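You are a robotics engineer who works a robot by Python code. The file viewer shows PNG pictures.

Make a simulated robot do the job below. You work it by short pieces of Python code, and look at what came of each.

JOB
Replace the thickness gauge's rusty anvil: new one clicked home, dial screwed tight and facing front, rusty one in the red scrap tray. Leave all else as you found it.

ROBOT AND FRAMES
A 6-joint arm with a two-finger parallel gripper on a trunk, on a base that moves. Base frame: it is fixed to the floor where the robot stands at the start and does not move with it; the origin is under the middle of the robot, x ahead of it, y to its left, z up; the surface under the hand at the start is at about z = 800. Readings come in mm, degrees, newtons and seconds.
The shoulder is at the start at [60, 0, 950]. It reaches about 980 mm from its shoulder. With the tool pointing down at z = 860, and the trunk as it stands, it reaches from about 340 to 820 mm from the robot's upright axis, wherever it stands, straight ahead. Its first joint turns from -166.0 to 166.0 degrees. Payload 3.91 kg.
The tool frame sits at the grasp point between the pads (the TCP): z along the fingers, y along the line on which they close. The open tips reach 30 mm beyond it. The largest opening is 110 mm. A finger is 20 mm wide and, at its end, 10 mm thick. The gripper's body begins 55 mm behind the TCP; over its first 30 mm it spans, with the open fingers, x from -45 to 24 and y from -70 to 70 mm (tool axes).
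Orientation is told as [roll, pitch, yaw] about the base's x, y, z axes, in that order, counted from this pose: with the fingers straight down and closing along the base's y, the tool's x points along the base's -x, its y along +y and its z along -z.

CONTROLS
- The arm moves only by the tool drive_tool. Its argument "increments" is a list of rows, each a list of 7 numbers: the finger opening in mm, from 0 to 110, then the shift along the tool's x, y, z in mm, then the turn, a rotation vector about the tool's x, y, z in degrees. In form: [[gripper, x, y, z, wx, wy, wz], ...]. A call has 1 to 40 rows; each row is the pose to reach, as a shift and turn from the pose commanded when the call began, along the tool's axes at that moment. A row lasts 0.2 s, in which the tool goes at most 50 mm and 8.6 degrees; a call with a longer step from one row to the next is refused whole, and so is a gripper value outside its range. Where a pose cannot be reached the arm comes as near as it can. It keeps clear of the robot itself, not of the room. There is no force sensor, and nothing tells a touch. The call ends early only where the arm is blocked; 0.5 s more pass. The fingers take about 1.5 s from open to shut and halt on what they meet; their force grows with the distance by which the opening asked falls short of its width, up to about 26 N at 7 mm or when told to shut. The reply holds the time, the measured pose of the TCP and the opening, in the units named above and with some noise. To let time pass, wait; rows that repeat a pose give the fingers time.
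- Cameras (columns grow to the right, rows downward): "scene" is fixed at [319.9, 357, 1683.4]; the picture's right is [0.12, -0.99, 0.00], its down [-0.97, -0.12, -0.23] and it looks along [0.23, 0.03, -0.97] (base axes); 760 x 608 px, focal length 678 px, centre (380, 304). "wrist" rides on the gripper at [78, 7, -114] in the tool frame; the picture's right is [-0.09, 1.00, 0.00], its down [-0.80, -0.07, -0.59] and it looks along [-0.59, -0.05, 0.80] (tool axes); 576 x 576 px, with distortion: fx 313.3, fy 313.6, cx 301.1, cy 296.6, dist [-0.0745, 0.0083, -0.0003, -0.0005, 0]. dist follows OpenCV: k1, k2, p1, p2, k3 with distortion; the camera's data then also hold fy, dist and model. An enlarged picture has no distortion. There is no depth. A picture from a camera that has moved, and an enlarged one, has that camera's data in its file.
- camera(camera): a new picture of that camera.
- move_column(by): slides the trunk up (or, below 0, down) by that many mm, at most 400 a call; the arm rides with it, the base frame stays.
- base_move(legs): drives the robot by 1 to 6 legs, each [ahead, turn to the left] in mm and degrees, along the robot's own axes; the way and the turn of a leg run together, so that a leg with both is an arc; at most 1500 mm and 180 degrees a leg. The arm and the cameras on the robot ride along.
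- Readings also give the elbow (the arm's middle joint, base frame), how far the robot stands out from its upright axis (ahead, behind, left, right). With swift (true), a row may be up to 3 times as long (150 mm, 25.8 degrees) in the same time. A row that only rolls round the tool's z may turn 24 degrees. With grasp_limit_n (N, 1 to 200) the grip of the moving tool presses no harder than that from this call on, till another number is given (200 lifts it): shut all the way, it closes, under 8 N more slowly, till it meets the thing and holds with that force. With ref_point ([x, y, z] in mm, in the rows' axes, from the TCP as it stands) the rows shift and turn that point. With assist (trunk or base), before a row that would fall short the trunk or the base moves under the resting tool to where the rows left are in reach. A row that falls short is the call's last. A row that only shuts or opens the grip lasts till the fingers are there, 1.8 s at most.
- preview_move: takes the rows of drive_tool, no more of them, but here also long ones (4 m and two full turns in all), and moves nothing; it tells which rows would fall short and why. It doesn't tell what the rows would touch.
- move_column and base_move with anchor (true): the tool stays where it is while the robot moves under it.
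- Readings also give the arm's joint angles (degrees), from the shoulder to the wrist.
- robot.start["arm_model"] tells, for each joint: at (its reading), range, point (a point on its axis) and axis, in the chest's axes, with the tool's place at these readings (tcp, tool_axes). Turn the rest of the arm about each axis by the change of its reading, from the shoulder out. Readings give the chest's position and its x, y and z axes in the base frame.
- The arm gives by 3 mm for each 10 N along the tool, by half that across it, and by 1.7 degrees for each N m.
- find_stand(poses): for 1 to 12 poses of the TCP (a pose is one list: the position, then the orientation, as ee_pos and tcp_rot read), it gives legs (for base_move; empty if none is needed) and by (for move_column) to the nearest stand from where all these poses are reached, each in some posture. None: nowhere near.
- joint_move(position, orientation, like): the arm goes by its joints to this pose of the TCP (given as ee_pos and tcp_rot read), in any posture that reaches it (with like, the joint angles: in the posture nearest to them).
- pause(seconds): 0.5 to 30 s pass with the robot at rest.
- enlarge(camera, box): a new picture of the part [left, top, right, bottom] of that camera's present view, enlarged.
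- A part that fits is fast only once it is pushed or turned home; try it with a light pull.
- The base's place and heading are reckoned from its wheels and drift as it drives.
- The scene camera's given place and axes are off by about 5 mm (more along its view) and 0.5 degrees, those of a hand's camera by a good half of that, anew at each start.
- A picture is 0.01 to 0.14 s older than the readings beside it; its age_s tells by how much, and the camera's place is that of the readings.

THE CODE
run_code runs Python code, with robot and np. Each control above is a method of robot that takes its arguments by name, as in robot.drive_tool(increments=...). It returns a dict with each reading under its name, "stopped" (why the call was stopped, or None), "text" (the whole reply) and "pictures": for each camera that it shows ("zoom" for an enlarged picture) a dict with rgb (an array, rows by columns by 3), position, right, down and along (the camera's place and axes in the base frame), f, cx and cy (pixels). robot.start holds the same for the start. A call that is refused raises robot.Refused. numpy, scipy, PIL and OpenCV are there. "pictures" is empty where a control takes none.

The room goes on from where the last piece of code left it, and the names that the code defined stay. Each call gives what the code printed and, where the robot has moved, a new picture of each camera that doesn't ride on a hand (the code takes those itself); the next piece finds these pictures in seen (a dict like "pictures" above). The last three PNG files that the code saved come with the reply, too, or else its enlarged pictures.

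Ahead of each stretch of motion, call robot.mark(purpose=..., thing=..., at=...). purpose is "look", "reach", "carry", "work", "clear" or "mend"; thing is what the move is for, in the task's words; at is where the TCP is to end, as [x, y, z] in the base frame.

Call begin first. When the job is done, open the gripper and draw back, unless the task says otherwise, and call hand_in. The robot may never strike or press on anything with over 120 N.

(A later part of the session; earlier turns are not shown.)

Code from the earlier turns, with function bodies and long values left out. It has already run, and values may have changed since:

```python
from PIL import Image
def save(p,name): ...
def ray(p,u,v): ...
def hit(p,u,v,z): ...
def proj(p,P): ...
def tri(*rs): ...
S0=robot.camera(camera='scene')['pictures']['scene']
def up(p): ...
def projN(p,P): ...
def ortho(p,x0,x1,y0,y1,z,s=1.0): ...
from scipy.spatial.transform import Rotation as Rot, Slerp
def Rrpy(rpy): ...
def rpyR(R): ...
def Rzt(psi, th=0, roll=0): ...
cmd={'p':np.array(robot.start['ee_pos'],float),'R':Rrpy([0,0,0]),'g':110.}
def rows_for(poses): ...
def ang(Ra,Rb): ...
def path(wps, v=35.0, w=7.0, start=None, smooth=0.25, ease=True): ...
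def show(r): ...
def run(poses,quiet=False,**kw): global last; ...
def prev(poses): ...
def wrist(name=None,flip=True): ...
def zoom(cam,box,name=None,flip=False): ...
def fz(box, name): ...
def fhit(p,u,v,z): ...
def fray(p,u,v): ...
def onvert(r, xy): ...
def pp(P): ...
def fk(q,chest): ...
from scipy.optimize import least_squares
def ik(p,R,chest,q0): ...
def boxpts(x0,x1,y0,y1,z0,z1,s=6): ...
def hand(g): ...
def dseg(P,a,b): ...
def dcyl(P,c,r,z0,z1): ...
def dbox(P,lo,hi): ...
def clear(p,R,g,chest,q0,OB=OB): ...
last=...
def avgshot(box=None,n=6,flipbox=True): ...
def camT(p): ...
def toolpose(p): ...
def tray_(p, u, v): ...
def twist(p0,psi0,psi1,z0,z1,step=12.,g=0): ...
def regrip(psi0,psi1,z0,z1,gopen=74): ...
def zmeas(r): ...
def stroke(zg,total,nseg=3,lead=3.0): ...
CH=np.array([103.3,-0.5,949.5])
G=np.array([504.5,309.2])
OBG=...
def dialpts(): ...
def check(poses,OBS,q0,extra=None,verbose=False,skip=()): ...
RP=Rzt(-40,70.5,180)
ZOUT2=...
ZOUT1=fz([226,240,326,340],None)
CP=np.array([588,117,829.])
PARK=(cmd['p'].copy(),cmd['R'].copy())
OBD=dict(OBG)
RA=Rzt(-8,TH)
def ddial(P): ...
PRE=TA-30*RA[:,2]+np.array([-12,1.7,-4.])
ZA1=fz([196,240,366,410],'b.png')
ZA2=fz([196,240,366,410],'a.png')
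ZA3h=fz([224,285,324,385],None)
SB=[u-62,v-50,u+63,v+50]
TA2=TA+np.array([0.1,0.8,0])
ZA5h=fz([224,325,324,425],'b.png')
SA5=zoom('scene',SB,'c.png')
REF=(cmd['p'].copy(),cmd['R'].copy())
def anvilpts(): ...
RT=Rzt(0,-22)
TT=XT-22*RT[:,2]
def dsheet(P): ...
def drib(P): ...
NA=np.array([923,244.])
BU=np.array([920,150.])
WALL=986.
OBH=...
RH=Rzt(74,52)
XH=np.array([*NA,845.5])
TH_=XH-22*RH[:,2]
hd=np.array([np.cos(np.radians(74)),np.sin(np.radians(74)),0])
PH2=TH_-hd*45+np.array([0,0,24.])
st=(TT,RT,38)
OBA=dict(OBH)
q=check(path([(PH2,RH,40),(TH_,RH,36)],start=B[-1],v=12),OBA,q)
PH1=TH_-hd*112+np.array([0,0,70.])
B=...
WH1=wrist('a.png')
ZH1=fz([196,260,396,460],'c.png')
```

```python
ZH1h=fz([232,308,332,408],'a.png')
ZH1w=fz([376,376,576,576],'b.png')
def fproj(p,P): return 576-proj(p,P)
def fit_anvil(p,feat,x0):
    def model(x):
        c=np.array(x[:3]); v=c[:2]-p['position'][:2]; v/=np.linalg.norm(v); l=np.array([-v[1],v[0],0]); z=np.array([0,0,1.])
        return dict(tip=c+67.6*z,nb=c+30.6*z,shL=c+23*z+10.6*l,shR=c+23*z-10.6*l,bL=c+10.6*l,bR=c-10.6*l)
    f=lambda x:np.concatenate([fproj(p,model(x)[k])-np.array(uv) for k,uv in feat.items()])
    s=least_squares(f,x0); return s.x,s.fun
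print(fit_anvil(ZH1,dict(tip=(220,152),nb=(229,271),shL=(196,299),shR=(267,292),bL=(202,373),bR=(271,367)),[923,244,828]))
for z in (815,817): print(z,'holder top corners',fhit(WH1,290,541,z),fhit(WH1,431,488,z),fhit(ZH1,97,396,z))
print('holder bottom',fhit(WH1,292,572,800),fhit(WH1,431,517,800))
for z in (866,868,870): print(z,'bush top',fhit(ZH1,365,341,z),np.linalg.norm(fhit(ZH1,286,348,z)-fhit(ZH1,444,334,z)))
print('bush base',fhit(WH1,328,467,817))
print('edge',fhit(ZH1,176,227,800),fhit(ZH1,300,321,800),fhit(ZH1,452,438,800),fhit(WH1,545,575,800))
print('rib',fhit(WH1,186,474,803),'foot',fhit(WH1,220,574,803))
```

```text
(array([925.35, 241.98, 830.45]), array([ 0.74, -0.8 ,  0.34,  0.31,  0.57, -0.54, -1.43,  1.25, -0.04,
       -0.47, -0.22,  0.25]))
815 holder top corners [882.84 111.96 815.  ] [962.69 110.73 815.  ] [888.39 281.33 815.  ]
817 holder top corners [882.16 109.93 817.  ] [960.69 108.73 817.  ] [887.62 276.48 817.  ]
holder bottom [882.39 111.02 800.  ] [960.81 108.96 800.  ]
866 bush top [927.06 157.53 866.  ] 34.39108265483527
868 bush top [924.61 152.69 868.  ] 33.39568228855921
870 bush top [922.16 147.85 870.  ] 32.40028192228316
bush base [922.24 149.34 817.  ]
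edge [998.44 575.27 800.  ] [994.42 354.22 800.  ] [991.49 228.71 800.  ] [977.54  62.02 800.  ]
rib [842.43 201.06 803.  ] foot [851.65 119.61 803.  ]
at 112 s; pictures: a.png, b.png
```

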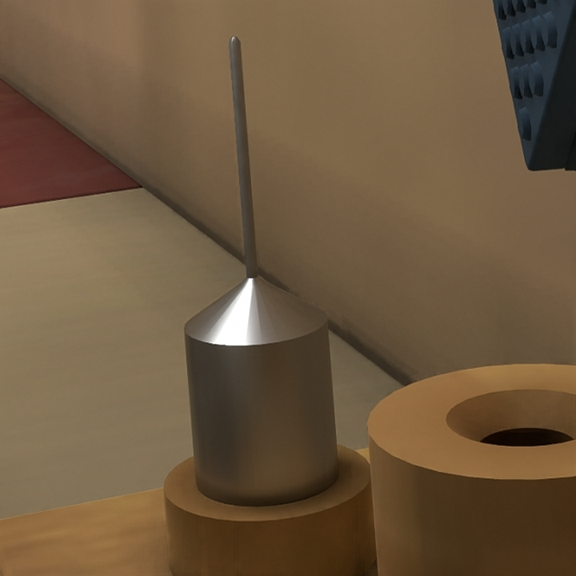

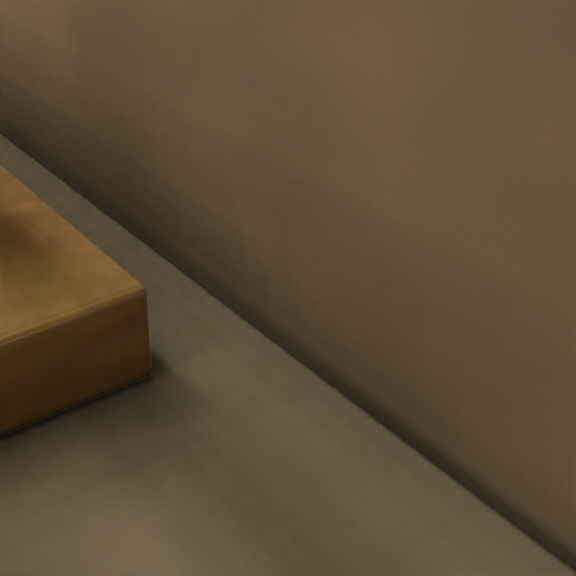

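```python
NA=np.array([925.8,243.5]); BU[:]=[923,150]; WALL=989.
OFF=np.array([-0.3,0.5,-3.4])
XH=np.array([*NA,846.]); TH_=XH-22*RH[:,2]
PH2=TH_-hd*38+np.array([0,0,33.])
B=path([(TH_-hd*70+[0,0,56]-OFF,RH,42),(PH2-OFF,RH,38)],v=16)
q=check([(p+OFF,R,g) for p,R,g in B],OBH,last['joint angles'])
q=check(path([(TH_,RH,34)],start=(PH2,RH,38),v=10),OBH,q)
```

```text
n 8 q end [  -3.   56.    0.   59.   59.   60. -100.] max dq [1. 1. 0. 1. 0. 1. 1.]
[((17.3, 1), ('cam', 'light')), ((18.9, 4), ('fing', 'bush')), ((19.0, 7), ('body', 'wall')), ((29.7, 7), ('house', 'wall')), ((29.9, 3), ('house', 'sheet')), ((31.8, 1), ('body', 'sheet')), ((39.0, 7), ('body', 'bush'))]
n 8 q end [ -6.  61.   0.  55.  60.  58. -99.] max dq [0. 1. 0. 1. 0. 0. 0.]
[((5.5, 7), ('body', 'bush')), ((8.6, 7), ('body', 'wall')), ((10.0, 7), ('arm', 'sheet')), ((15.2, 7), ('fing', 'holder')), ((17.6, 7), ('fing', 'bush')), ((19.2, 7), ('house', 'wall')), ((20.8, 7), ('house', 'bush'))]
at 112 s; pictures: none, as the robot has not moved
```

```python
r=run(B)
WH2=wrist('a.png'); ZH2=fz([214,280,344,410],'b.png'); print(toolpose(WH2)[0],rpyR(toolpose(WH2)[1]))
zoom('scene',[560,0,760,160],'c.png')
```

```text
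t 114.9 pos [909.6 190.9 894.5] rot [  0.6 -51.9  73.5] grip 38.5 stopped None
   joints [-2.9, 55.9, 0.0, 58.9, 58.5, 60.8, -99.5] | cmd [910.85 189.81 895.94] [ -0. -52.  74.]
[909.39 190.9  894.25] [  0.56 -51.83  73.62]
at 115 s; pictures: scene, a.png, b.png, c.png
```

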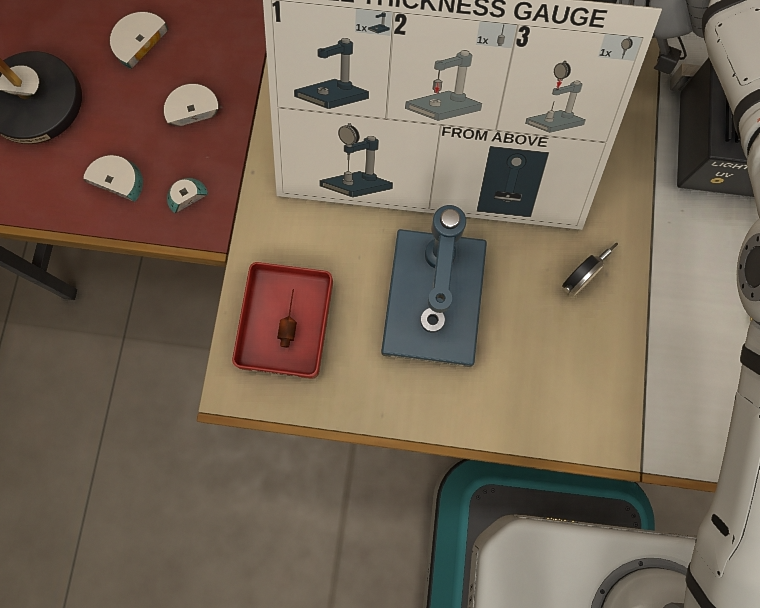

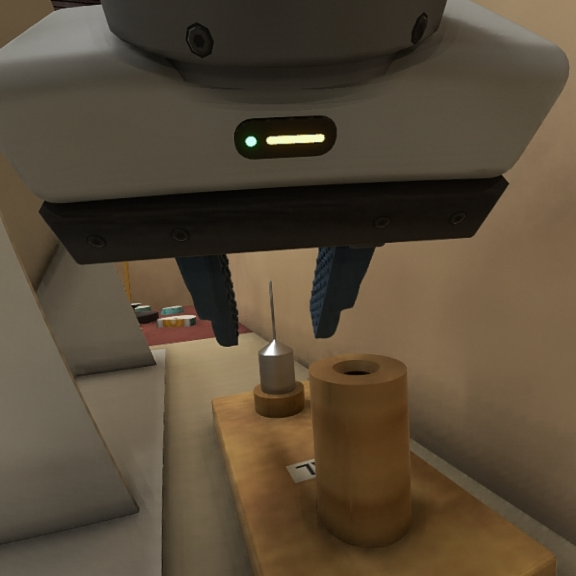

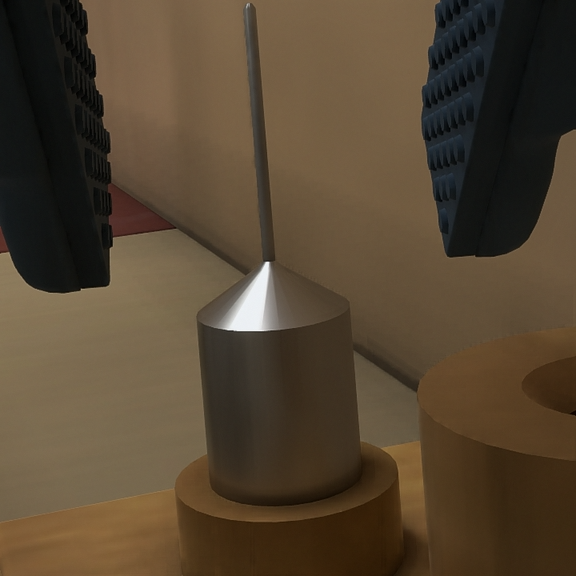

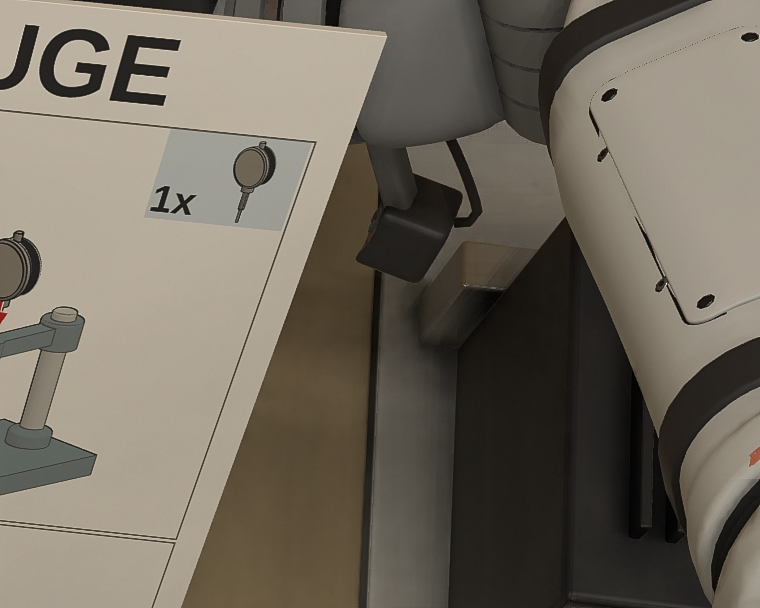

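```python
x1,f1=fit_anvil(ZA1,dict(nb=(255,212),shL=(201,258),shR=(316,248),bL=(209,381),bR=(326,371)),[504,309,835]); print('rusty pre',x1,f1)
x2,f2=fit_anvil(ZA2,dict(nb=(254,152),shL=(188,204),shR=(330,193),bL=(199,359),bR=(341,348)),[504,309,835]); print('rusty at',x2,f2)
xn,fn_=fit_anvil(ZH2,dict(nb=(268,261),shL=(197,320),shR=(349,307),bL=(210,484),bR=(362,472)),[925,244,829]); print('new',xn,fn_)
print(fit_anvil(ZH2,dict(tip=(249,4),nb=(268,261),shL=(197,320),shR=(349,307),bL=(210,484),bR=(362,472)),[925,244,829]))
print('tri nb',tri(fray(ZH2,268,261),fray(ZH1h,251.5,277)),'bush top',tri(fray(WH2,357,367),fray(ZH1,365,341)))
e2,R2=toolpose(ZA2); print('rusty body bottom rel tool (world axes, along/left/up)',Rot.from_euler('z',8,degrees=True).apply(x2-e2))
en,Rn=toolpose(ZH2); print('new rel',Rot.from_euler('z',-73.6,degrees=True).apply(xn-en))
```

```text
rusty pre [505.05 309.67 835.82] [ 0.73 -0.46  0.   -1.24  0.04  0.59  0.78 -0.26 -1.6   1.37]
rusty at [502.55 310.4  835.8 ] [ 1.21 -2.74 -0.29  1.26 -0.19  2.05 -0.08 -0.57 -0.66  0.  ]
new [923.23 239.63 831.04] [ 0.98 -1.07 -0.22  0.32  0.3   1.18 -0.49 -0.03 -0.59 -0.41]
(array([924.29, 242.91, 829.9 ]), array([ 0.21, -3.11,  1.09,  1.51,  1.19,  1.82, -1.04,  2.89,  0.68,
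       -1.47, -2.14, -1.63]))
tri nb (array([925.97, 246.45, 859.88]), [0.6214768532836668, 0.6214768532834606]) bush top (array([926.84, 157.24, 866.3 ]), [0.16854160192739262, 0.16854160192724177])
rusty body bottom rel tool (world axes, along/left/up) [ 17.57   0.92 -28.23]
new rel [ 50.66   0.48 -63.21]
at 115 s; pictures: none, as the robot has not moved
```

```python
hd2=np.array([np.cos(np.radians(73.9)),np.sin(np.radians(73.9)),0]); lf=np.array([-hd2[1],hd2[0],0])
PG=cmd['p']+hd2*34.7+lf*0.4+np.array([0,0,-34.8]); PH2c=cmd['p'].copy()
r=run(path([(PG,RH,33)],v=9,smooth=0))
ZH3=fz([196,240,366,410],'a.png'); wrist('b.png'); print(toolpose(ZH3)[0],rpyR(toolpose(ZH3)[1]))
zoom('scene',[560,0,760,160],'c.png')
```

```text
t 117.1 pos [918.6 225.6 861. ] rot [  0.  -51.9  74.1] grip 33.6 stopped None
   joints [-5.6, 60.3, 0.0, 55.7, 59.7, 58.0, -99.6] | cmd [920.09 223.26 861.14] [ -0. -52.  74.]
[919.47 223.87 859.27] [  0.09 -51.95  74.07]
at 117 s; pictures: scene, a.png, b.png, c.png
```

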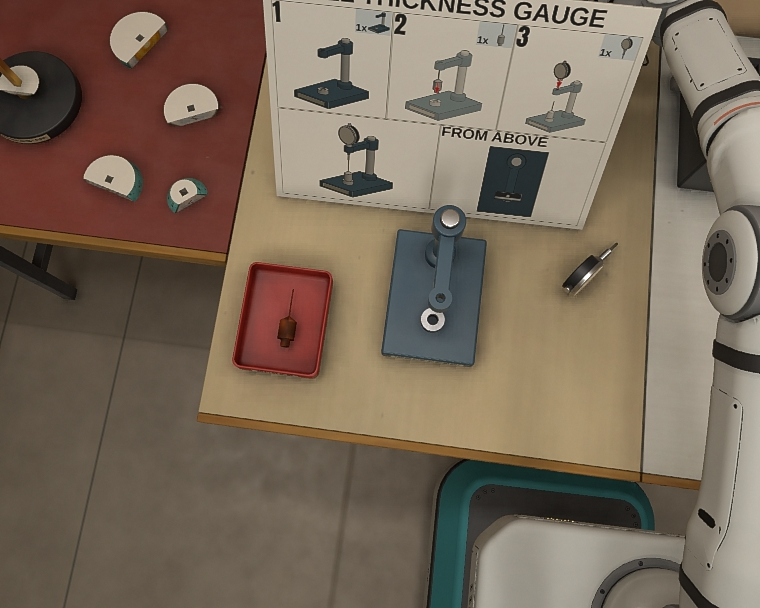

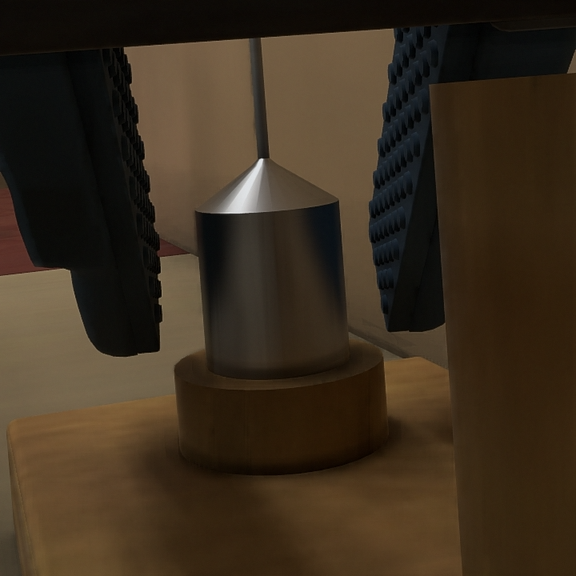

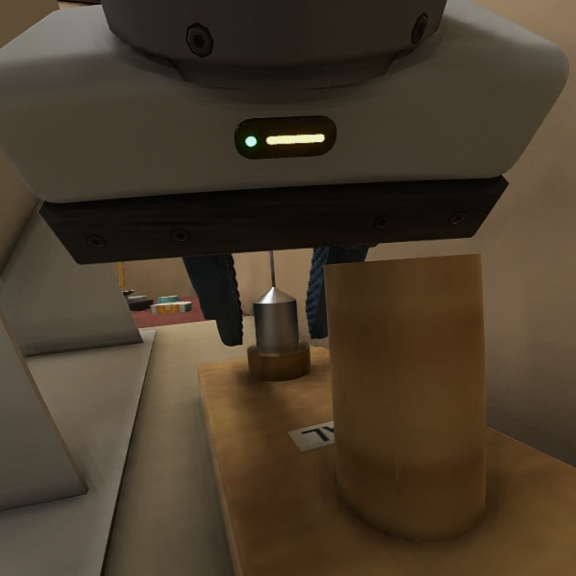

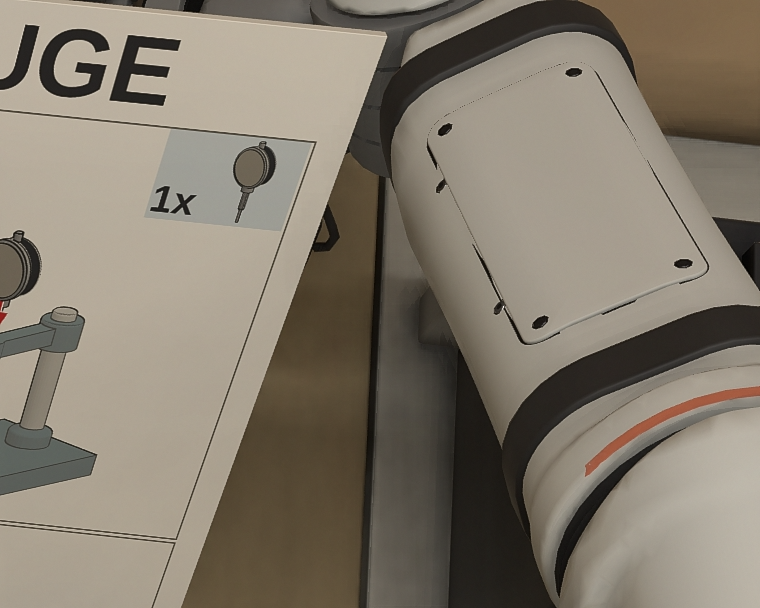

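```python
r=run([(PG,RH,0)])
ZH4=fz([196,240,366,410],'a.png')
PGa=PG+np.array([-1.0,1.3,-1.0])  # where the hand really is
ex=[(PGa+[0,0,13],RH,0),(PGa-hd*22+[0,0,42],RH,0),(PGa-hd*55+[-3,0,68],RH,0),(PGa-hd*115+[-3,0,80],RH,0)]
E=path(ex,start=(PGa,RH,0),v=12,smooth=0.15)
q=check(E,OBH,last['joint angles'],anvilpts())
robot.mark(purpose='carry',thing='new anvil',at=list(REF[0]))
r=run([(PG+[0,0,dz],RH,0) for dz in (3,8,13)])
ZH5=fz([196,260,366,430],'b.png')
```

```text
t 117.9 pos [918.8 225.6 860.6] rot [  0.  -51.9  74.1] grip 21.1 stopped None
   joints [-5.6, 60.4, 0.0, 55.6, 59.7, 58.0, -99.6] | cmd [920.09 223.26 861.14] [ -0. -52.  74.]
n 15 q end [   3.   49.    0.   66.   58.   66. -103.] max dq [1. 1. 0. 1. 0. 1. 1.]
[((7.0, 0), ('held', 'holder')), ((9.0, 0), ('body', 'bush')), ((10.5, 0), ('body', 'wall')), ((12.0, 0), ('arm', 'sheet')), ((18.0, 8), ('house', 'sheet')), ((18.7, 0), ('fing', 'bush')), ((18.7, 0), ('fing', 'holder'))]
t 118.9 pos [920.5 224.  872.5] rot [  0.  -51.7  74.2] grip 21.1 stopped None
   joints [-5.5, 59.6, 0.0, 54.9, 58.9, 58.8, -98.2] | cmd [920.09 223.26 874.14] [ -0. -52.  74.]
at 119 s; pictures: scene, a.png, b.png
```

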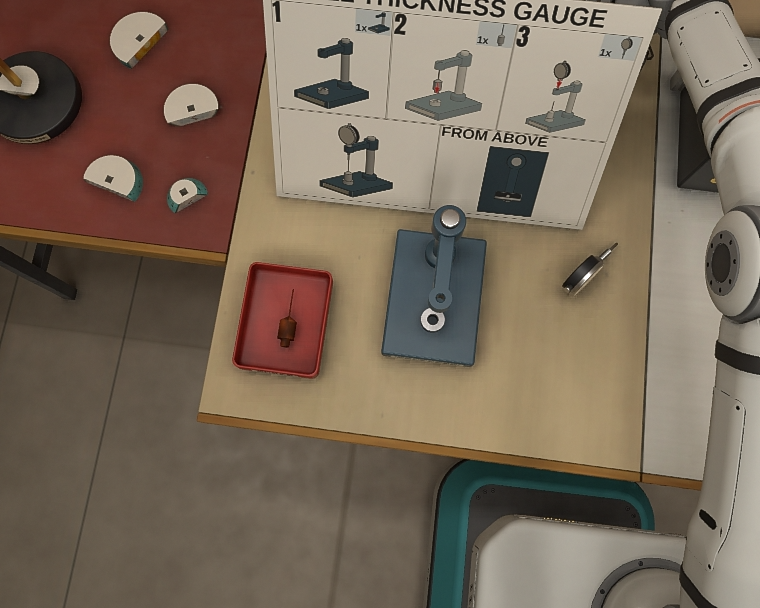

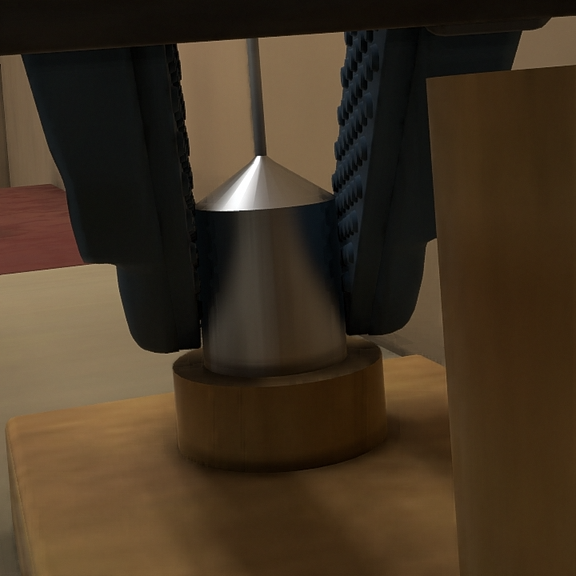

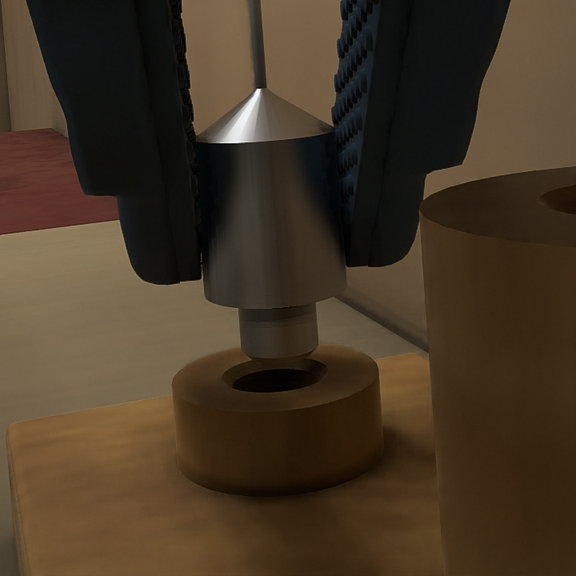

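```python
c0=cmd['p'].copy()
E=path([(c0-hd*20+[0,0,29],RH,0),(c0-hd*55+[-3,0,56],RH,0),(c0-hd*112+[-3,0,67],RH,0)],v=20,smooth=0.15)
PIN=REF[0]+np.array([-42,5.9,2.])
E2=path([((810,20,970),Rzt(72,48),0),((640,40,1000),Rzt(52,26),0),((470,150,975),Rzt(12,20),0),((425,270,925),Rzt(-8,42),0),(PIN,RA,0)],start=E[-1],v=36,w=7)
# one flowing path
E=path([(c0-hd*20+[0,0,29],RH,0),(c0-hd*55+[-3,0,56],RH,0),(c0-hd*112+[-3,0,67],RH,0),((810,20,970),Rzt(72,48),0),((640,40,1000),Rzt(52,26),0),((470,150,975),Rzt(12,20),0),((425,270,925),Rzt(-8,42),0),(PIN,RA,0)],v=27,w=6,smooth=0.15)
OBA=dict(OBH); OBA.update(gbase=OBG['gbase'],sock=OBG['sock'],tray=OBG['tray'],low=lambda P:dcyl(P,NA,16,800,830))
q=check([(p+(np.array([-1,1.3,-2]) if p[0]>750 else 0),R,g) for p,R,g in E],OBA,last['joint angles'],anvilpts()); prev(E)
```

```text
n 34 q end [-70.  18.   0. 135. -79.  52. 145.] max dq [ 8.  6.  0.  6. 14.  5. 23.]
[((9.5, 0), ('held', 'low')), ((11.5, 0), ('body', 'wall')), ((14.2, 0), ('arm', 'sheet')), ((19.2, 3), ('house', 'sheet')), ((21.2, 0), ('fing', 'low')), ((21.5, 0), ('held', 'holder')), ((22.2, 0), ('house', 'wall'))]
every row is in reach
at 119 s; pictures: scene
```

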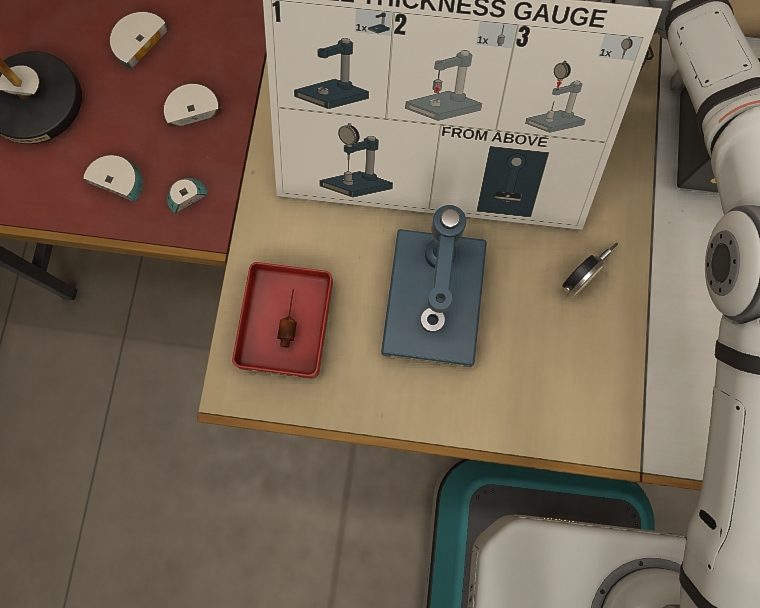

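```python
ha=np.array([np.cos(np.radians(-8)),np.sin(np.radians(-8)),0]); la=np.array([-ha[1],ha[0],0])
PH=REF[0]+ha*1.0+np.array([0,0,1.0])
E=path([(c0-hd*20+[0,0,29],RH,0),(c0-hd*55+[-3,0,56],RH,0),(c0-hd*112+[-3,0,67],RH,0),((810,20,970),Rzt(72,48),0),((640,40,1000),Rzt(52,26),0),((470,150,975),Rzt(12,20),0),((425,270,925),Rzt(-8,42),0),(PIN,RA,0)],v=27,w=6,smooth=0.15)
E=E+path([(PH,RA,0)],start=E[-1],v=14,smooth=0); print(len(E))
r=run(E)
ZN5=fz([196,260,366,430],'a.png'); ZN5h=fz([224,325,324,425],'b.png'); ZN5t=fz([224,275,324,375],None); print(toolpose(ZN5)[0],rpyR(toolpose(ZN5)[1])); SN5=zoom('scene',SB,'c.png')
```

```text
40
t 127.2 pos [487.7 312.3 881.6] rot [  0.  -51.7  -7.9] grip 21.1 stopped None
   joints [-63.8, 18.8, 0.0, 132.9, -84.1, 48.5, 143.1] | cmd [488.42 312.27 881.54] [  0. -52.  -8.]
[487.02 313.34 880.93] [ -0.16 -51.72  -7.77]
at 127 s; pictures: scene, a.png, b.png, c.png
```

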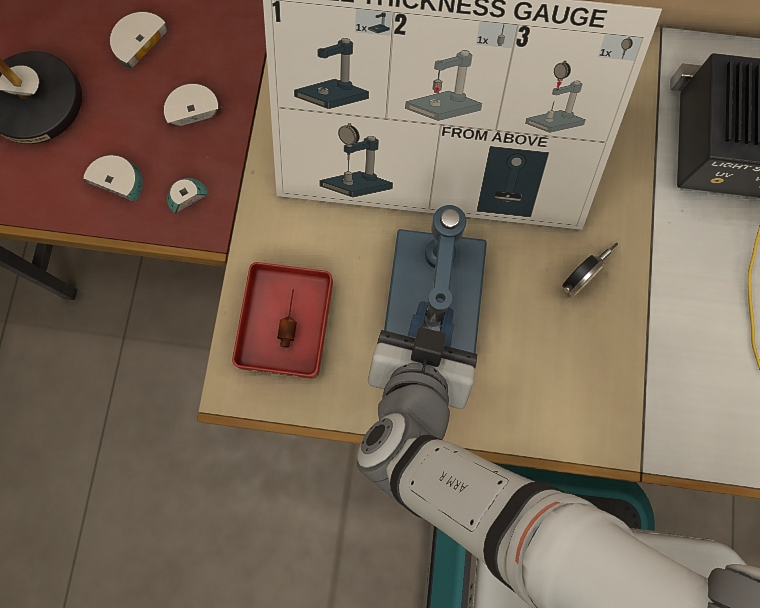

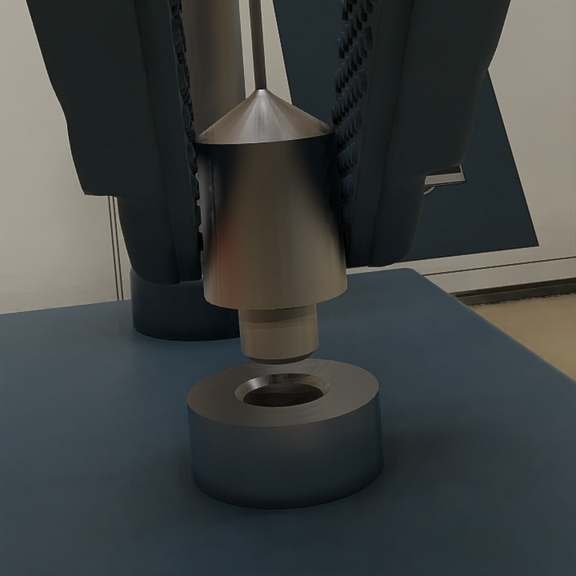

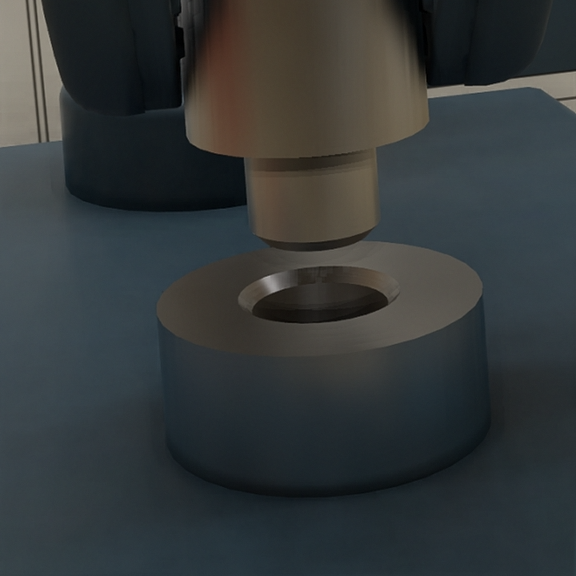

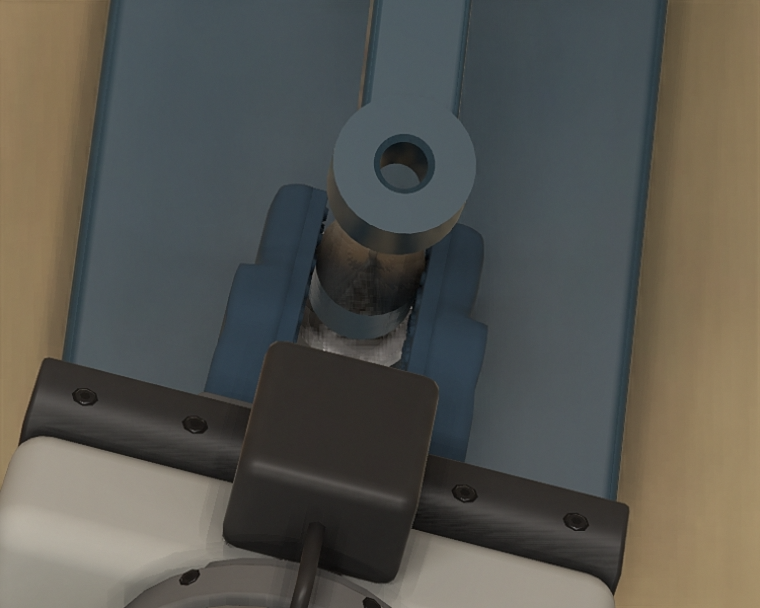

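```python
def crop(p,box,s=4,flip=False,gain=1.0):
    im=up(p) if flip else Image.fromarray(p['rgb'])
    im=im.crop(box).resize(((box[2]-box[0])*s,(box[3]-box[1])*s),Image.BICUBIC)
    return (255*np.clip(np.asarray(im)/255.*gain,0,1)**0.7).astype(np.uint8)
Image.fromarray(np.hstack([crop(SA5,(295,215,445,375),gain=1.5),crop(SN5,(295,215,445,375),gain=1.5)])).save('a.png')
def prof(p,v,u0,u1,h=3):
    a=np.asarray(up(p)).astype(float)[v-h:v+h+1,u0:u1].mean(0); g=np.linalg.norm(np.diff(a,axis=0),axis=1); k=g.argmax(); w=g[max(k-2,0):k+3]; return u0+1+(w*np.arange(max(k-2,0),max(k-2,0)+len(w))).sum()/w.sum()
print('rusty peg',[ (prof(ZA5h,v,235,258),prof(ZA5h,v,365,390)) for v in (160,175,190)])
print('new peg',[ (prof(ZN5h,v,235,258),prof(ZN5h,v,368,392)) for v in (180,195,210)])
print('rusty body',prof(ZA5h,113,178,196,2),prof(ZA5h,97,415,435,2),'new',prof(ZN5h,128,178,196,2),prof(ZN5h,110,418,438,2))
print('socket',prof(ZA5h,335,148,170),prof(ZA5h,305,474,496),prof(ZN5h,338,148,170),prof(ZN5h,308,474,496))
Image.fromarray(np.hstack([crop(ZA5h,(170,60,440,340),2,True,1.8),crop(ZN5h,(170,60,440,340),2,True,1.8)])).save('b.png')
```

```text
rusty peg [(np.float64(244.8624443013419), np.float64(374.2262412085652)), (np.float64(245.46677888848518), np.float64(375.1614520571968)), (np.float64(246.45051941455725), np.float64(376.3008177334701))]
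new peg [(np.float64(245.46332400964323), np.float64(378.0123911740614)), (np.float64(246.58884903195073), np.float64(373.89481324093356)), (np.float64(247.8133218036005), np.float64(375.03126136503073))]
rusty body 186.1230736283577 424.23331565334746 new 185.86669784692558 428.68483378291216
socket 159.22233778158588 483.8705411945118 158.64316317465818 483.92034544609544
at 127 s; pictures: a.png, b.png
```

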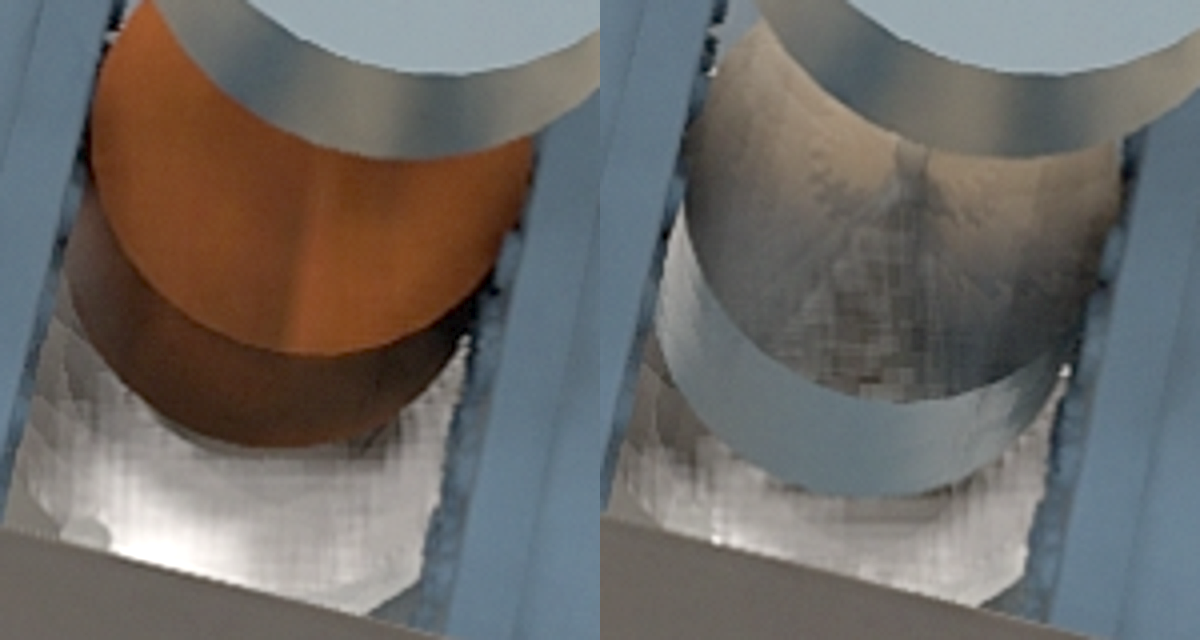

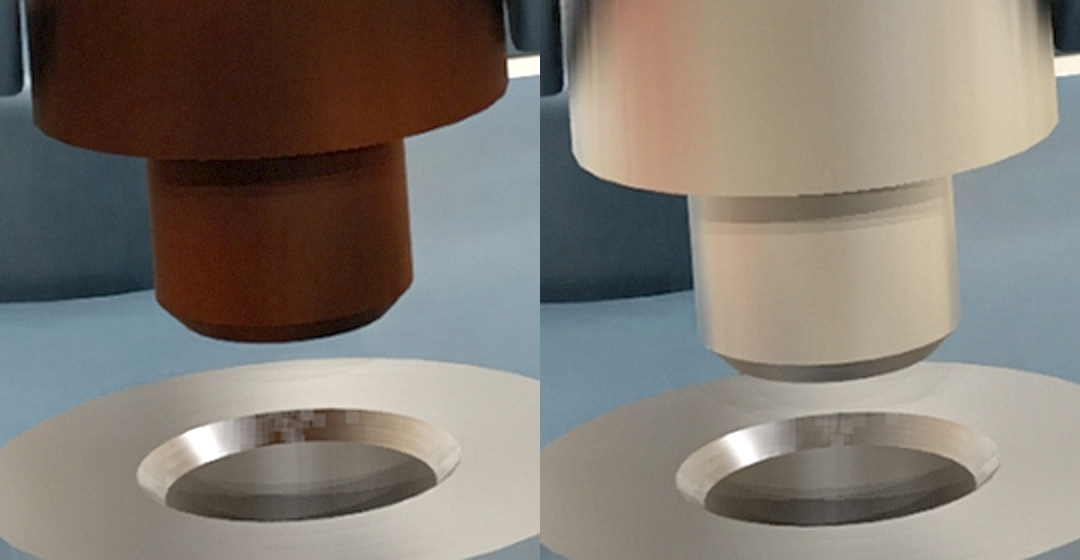

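```python
PS=PH+ha*2.4; PS[2]=TA2[2]+1.2
robot.mark(purpose='work',thing='new anvil',at=list(PS))
r=run([(PS+[0,0,dz],RA,0) for dz in (14,12,9.5,7,4.5,2,0)])
ZN6=fz([196,260,366,430],'a.png'); ZN6h=fz([224,285,324,385],'b.png'); print(toolpose(ZN6)[0],rpyR(toolpose(ZN6)[1]))
```

```text
t 128.9 pos [489.5 312.8 867.4] rot [ -0.1 -51.7  -7.9] grip 21.1 stopped None
   joints [-63.4, 21.0, 0.0, 133.0, -86.3, 48.2, 146.0] | cmd [490.8  311.94 865.74] [  0. -52.  -8.]
[489.8  312.03 865.48] [ -0.04 -51.74  -7.91]
at 129 s; pictures: scene, a.png, b.png
```

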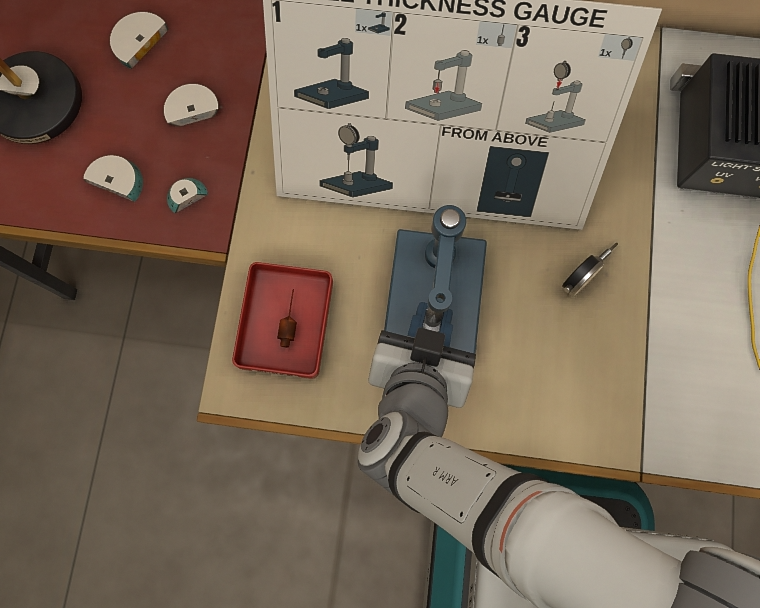

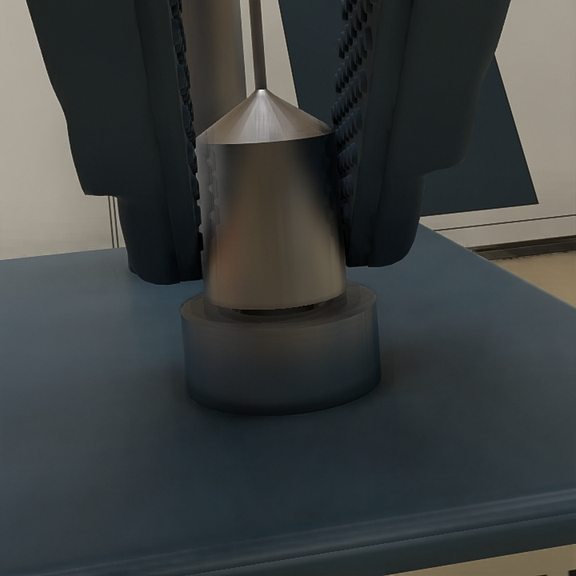

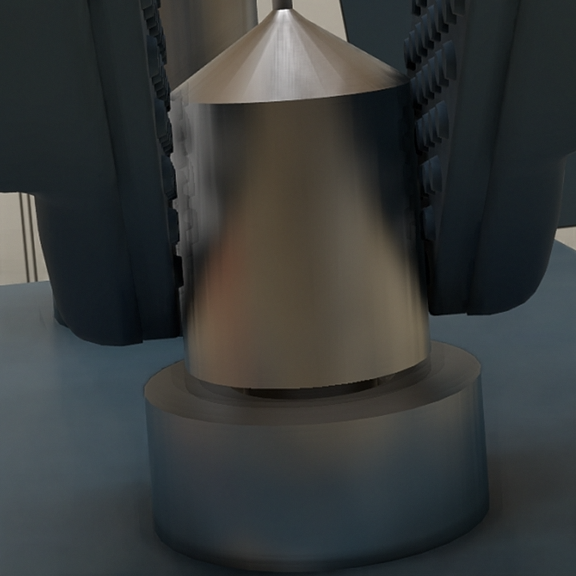

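```python
r=run([(PS+[0,0,dz],RA,0) for dz in (-1.5,-3,-4.5,-5.5)])
ZN7h=fz([224,285,324,385],'b.png'); print(toolpose(ZN7h)[0],rpyR(toolpose(ZN7h)[1]))
up(ZA3h).save('a.png')
```

```text
t 129.8 pos [489.2 313.  865.8] rot [  0.  -52.1  -8. ] grip 21.1 stopped None
   joints [-63.5, 21.4, 0.0, 133.1, -86.8, 48.4, 146.8] | cmd [490.8  311.94 860.24] [  0. -52.  -8.]
[488.74 312.67 864.32] [ -0.   -51.92  -7.93]
at 130 s; pictures: scene, b.png, a.png
```

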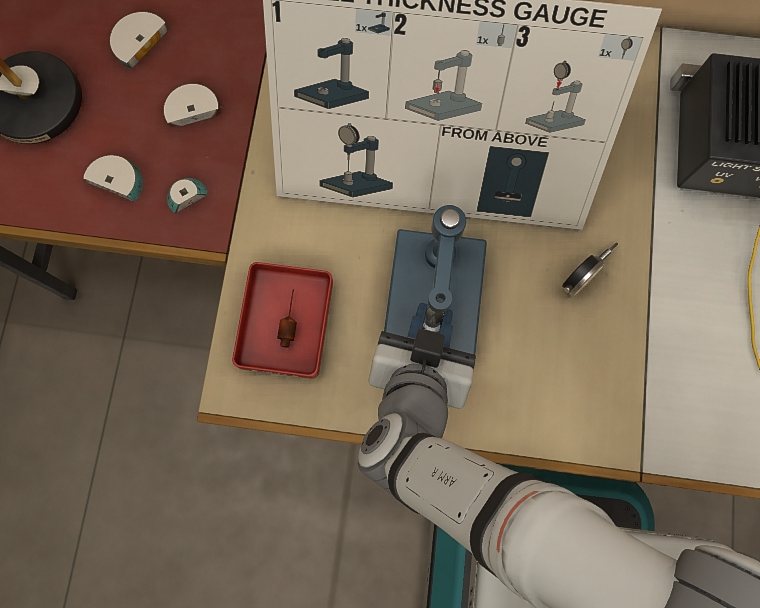

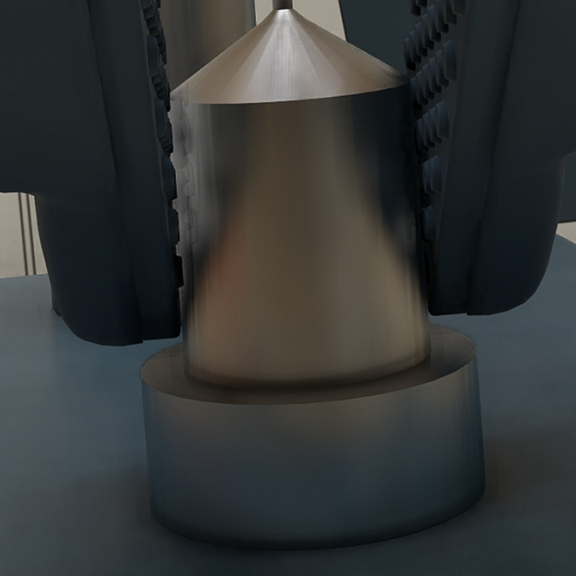

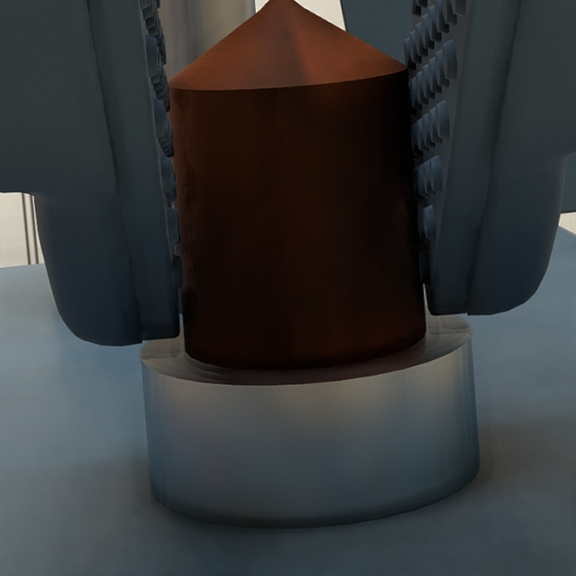

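```python
r=run([(PS+[0,0,dz],RA,0) for dz in (-3,-1,0.5)])
ZN8h=fz([224,285,324,385],'b.png'); print(toolpose(ZN8h)[0],rpyR(toolpose(ZN8h)[1]))
```

```text
t 130.5 pos [489.2 313.  865.8] rot [ -0.1 -51.9  -7.9] grip 21.1 stopped None
   joints [-63.5, 21.1, 0.0, 133.2, -86.7, 48.4, 146.6] | cmd [490.8  311.94 866.24] [  0. -52.  -8.]
[488.84 312.63 864.31] [ -0.05 -51.83  -7.87]
at 131 s; pictures: scene, b.png
```

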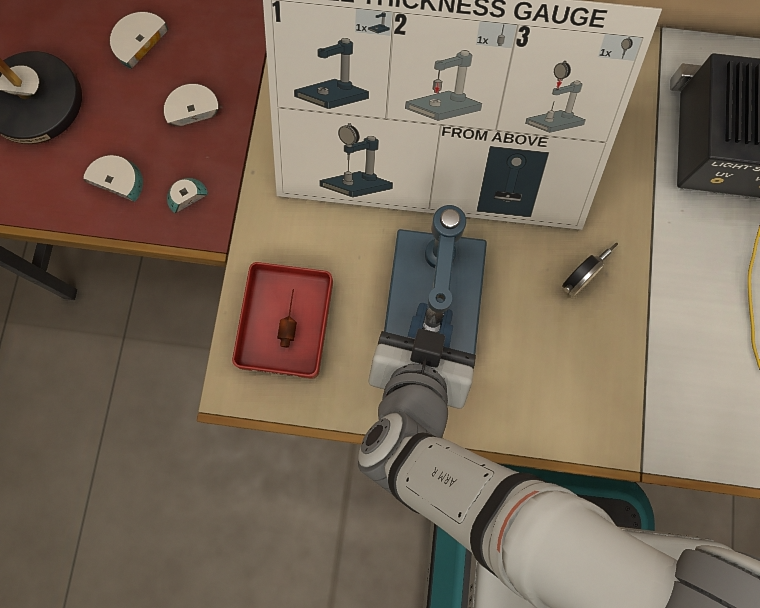

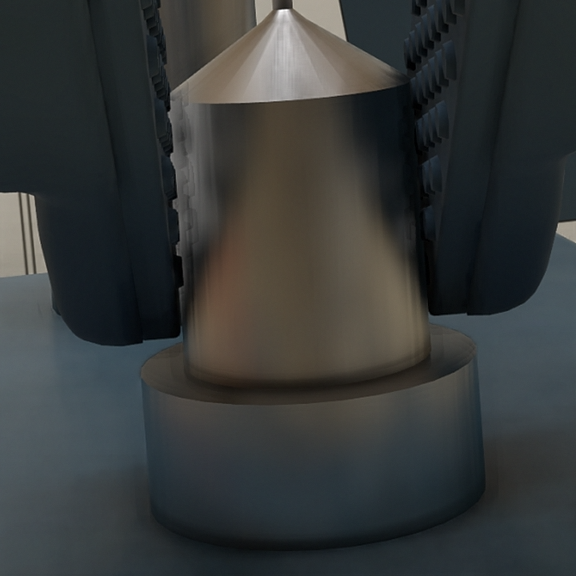

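```python
robot.mark(purpose='clear',thing='new anvil',at=list(PRE))
PSr=PS+np.array([0,0,-1.2])
r=run([(PSr,RA,30),(PSr,RA,44)],quiet=True)
ZN9h=fz([224,285,324,385],'b.png')
PK=PARK[0]+np.array([0,0,1.0])
B=path([(PRE,RA,44),((440,260,950),Rzt(-15,46,325),44),((510,175,965),Rzt(-35,48,220),46),(PK+[-25,21,85],Rzt(-40,64,180),46),(PK+[-14,12,45],RP,46)],v=30,w=7.8)
B=B+path([(PK,RP,42)],start=B[-1],v=16,smooth=0); print(len(B))
OBD['anvil']=lambda P:np.minimum(dcyl(P,G,11,830,860),dcyl(P,G,1.5,830,904))
q=check(B,OBD,last['joint angles']); prev(B)
```

```text
32
n 32 q end [-43.  35.   0. 134. -94.  69. -12.] max dq [ 3.  5.  0.  1.  5.  3. 14.]
[((6.8, 31), ('motor', 'table')), ((7.0, 31), ('fing', 'dial')), ((8.7, 0), ('fing', 'sock')), ((10.4, 0), ('fing', 'anvil')), ((11.5, 31), ('fing', 'table')), ((18.6, 0), ('fing', 'gbase')), ((19.7, 31), ('house', 'gbase'))]
every row is in reach
at 131 s; pictures: scene, b.png
```

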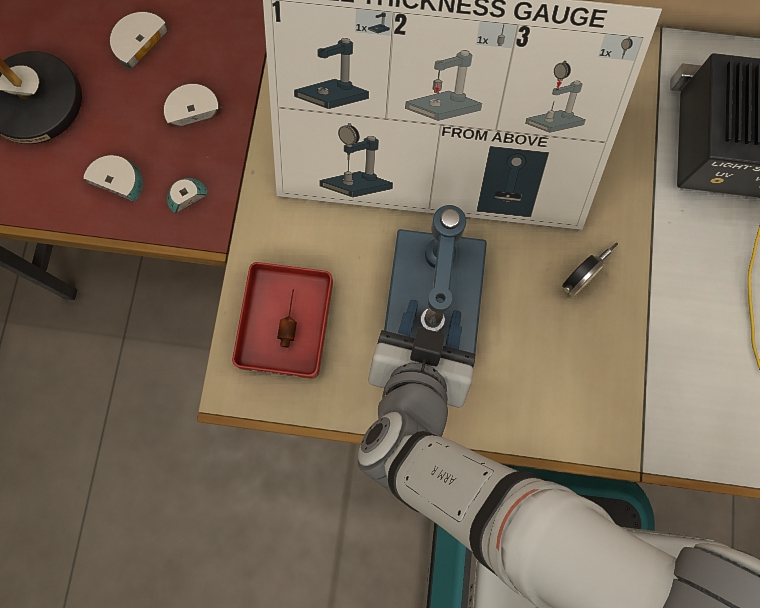

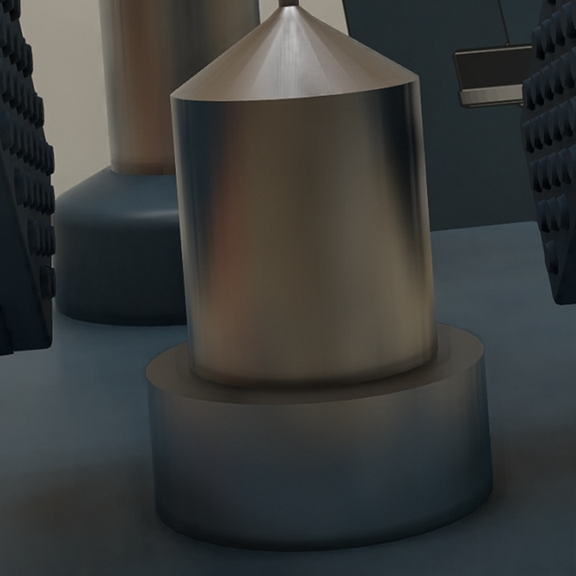

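```python
robot.mark(purpose='reach',thing='dial',at=list(PK))
r=run(B)
ZP4=fz([176,240,376,440],'a.png'); print(toolpose(ZP4)[0],rpyR(toolpose(ZP4)[1]))
u,v=proj(S0,CP); SP2=zoom('scene',[u-75,v-60,u+75,v+60],'c.png')
```

```text
t 137.9 pos [581.  123.3 831.7] rot [  0.7  70.3 140.8] grip 42.8 stopped None
   joints [-42.5, 34.8, 0.0, 134.3, -93.5, 69.4, -11.8] | cmd [581.28 122.64 831.9 ] [  0.   70.5 140. ]
[581.18 123.09 833.19] [  0.79  70.41 140.82]
at 138 s; pictures: scene, a.png, c.png
```

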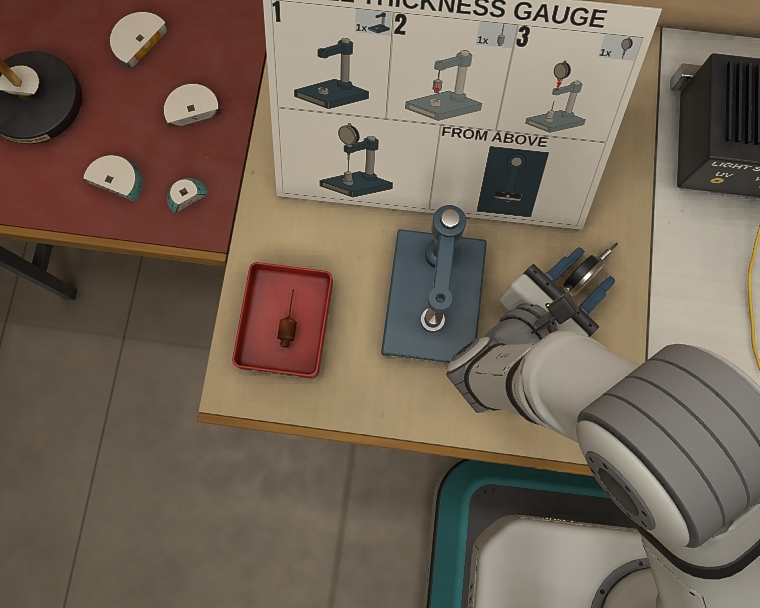

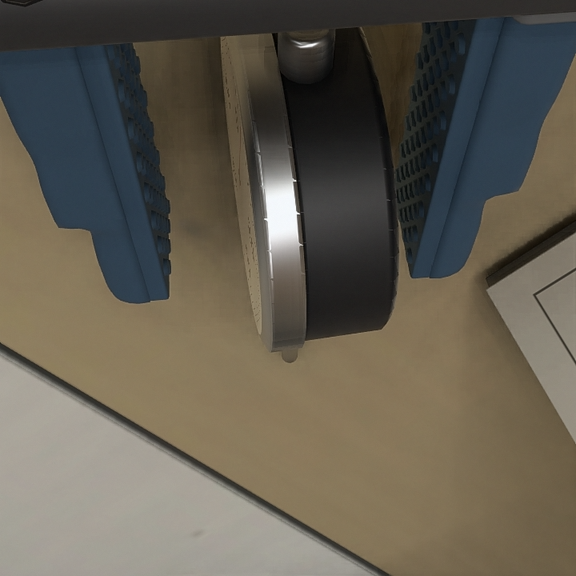

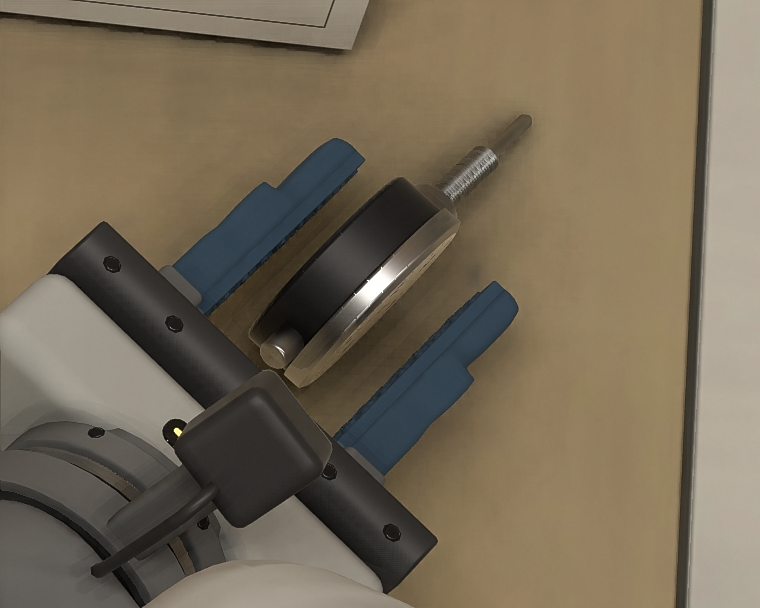

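```python
r=run([(PK,RP,g) for g in (34,29,25,21,0)])
ZP5=fz([176,240,376,440],'a.png'); print(toolpose(ZP5)[0],rpyR(toolpose(ZP5)[1]))
ZI2=fz([226,320,326,420],None); ZI1=fz([226,240,326,340],None)
Image.fromarray(np.vstack([np.hstack([np.asarray(up(ZOUT1)),np.asarray(up(ZI1))])[:300],np.hstack([np.asarray(up(ZOUT2)),np.asarray(up(ZI2))])[100:400]])).save('b.png')
```

```text
t 140.1 pos [581.5 122.8 831.6] rot [  0.8  70.5 140.8] grip 19.8 stopped None
   joints [-42.4, 34.8, 0.0, 134.3, -93.6, 69.3, -11.8] | cmd [581.28 122.64 831.9 ] [  0.   70.5 140. ]
[581.63 122.65 833.04] [  0.82  70.37 140.87]
at 140 s; pictures: scene, a.png, b.png
```

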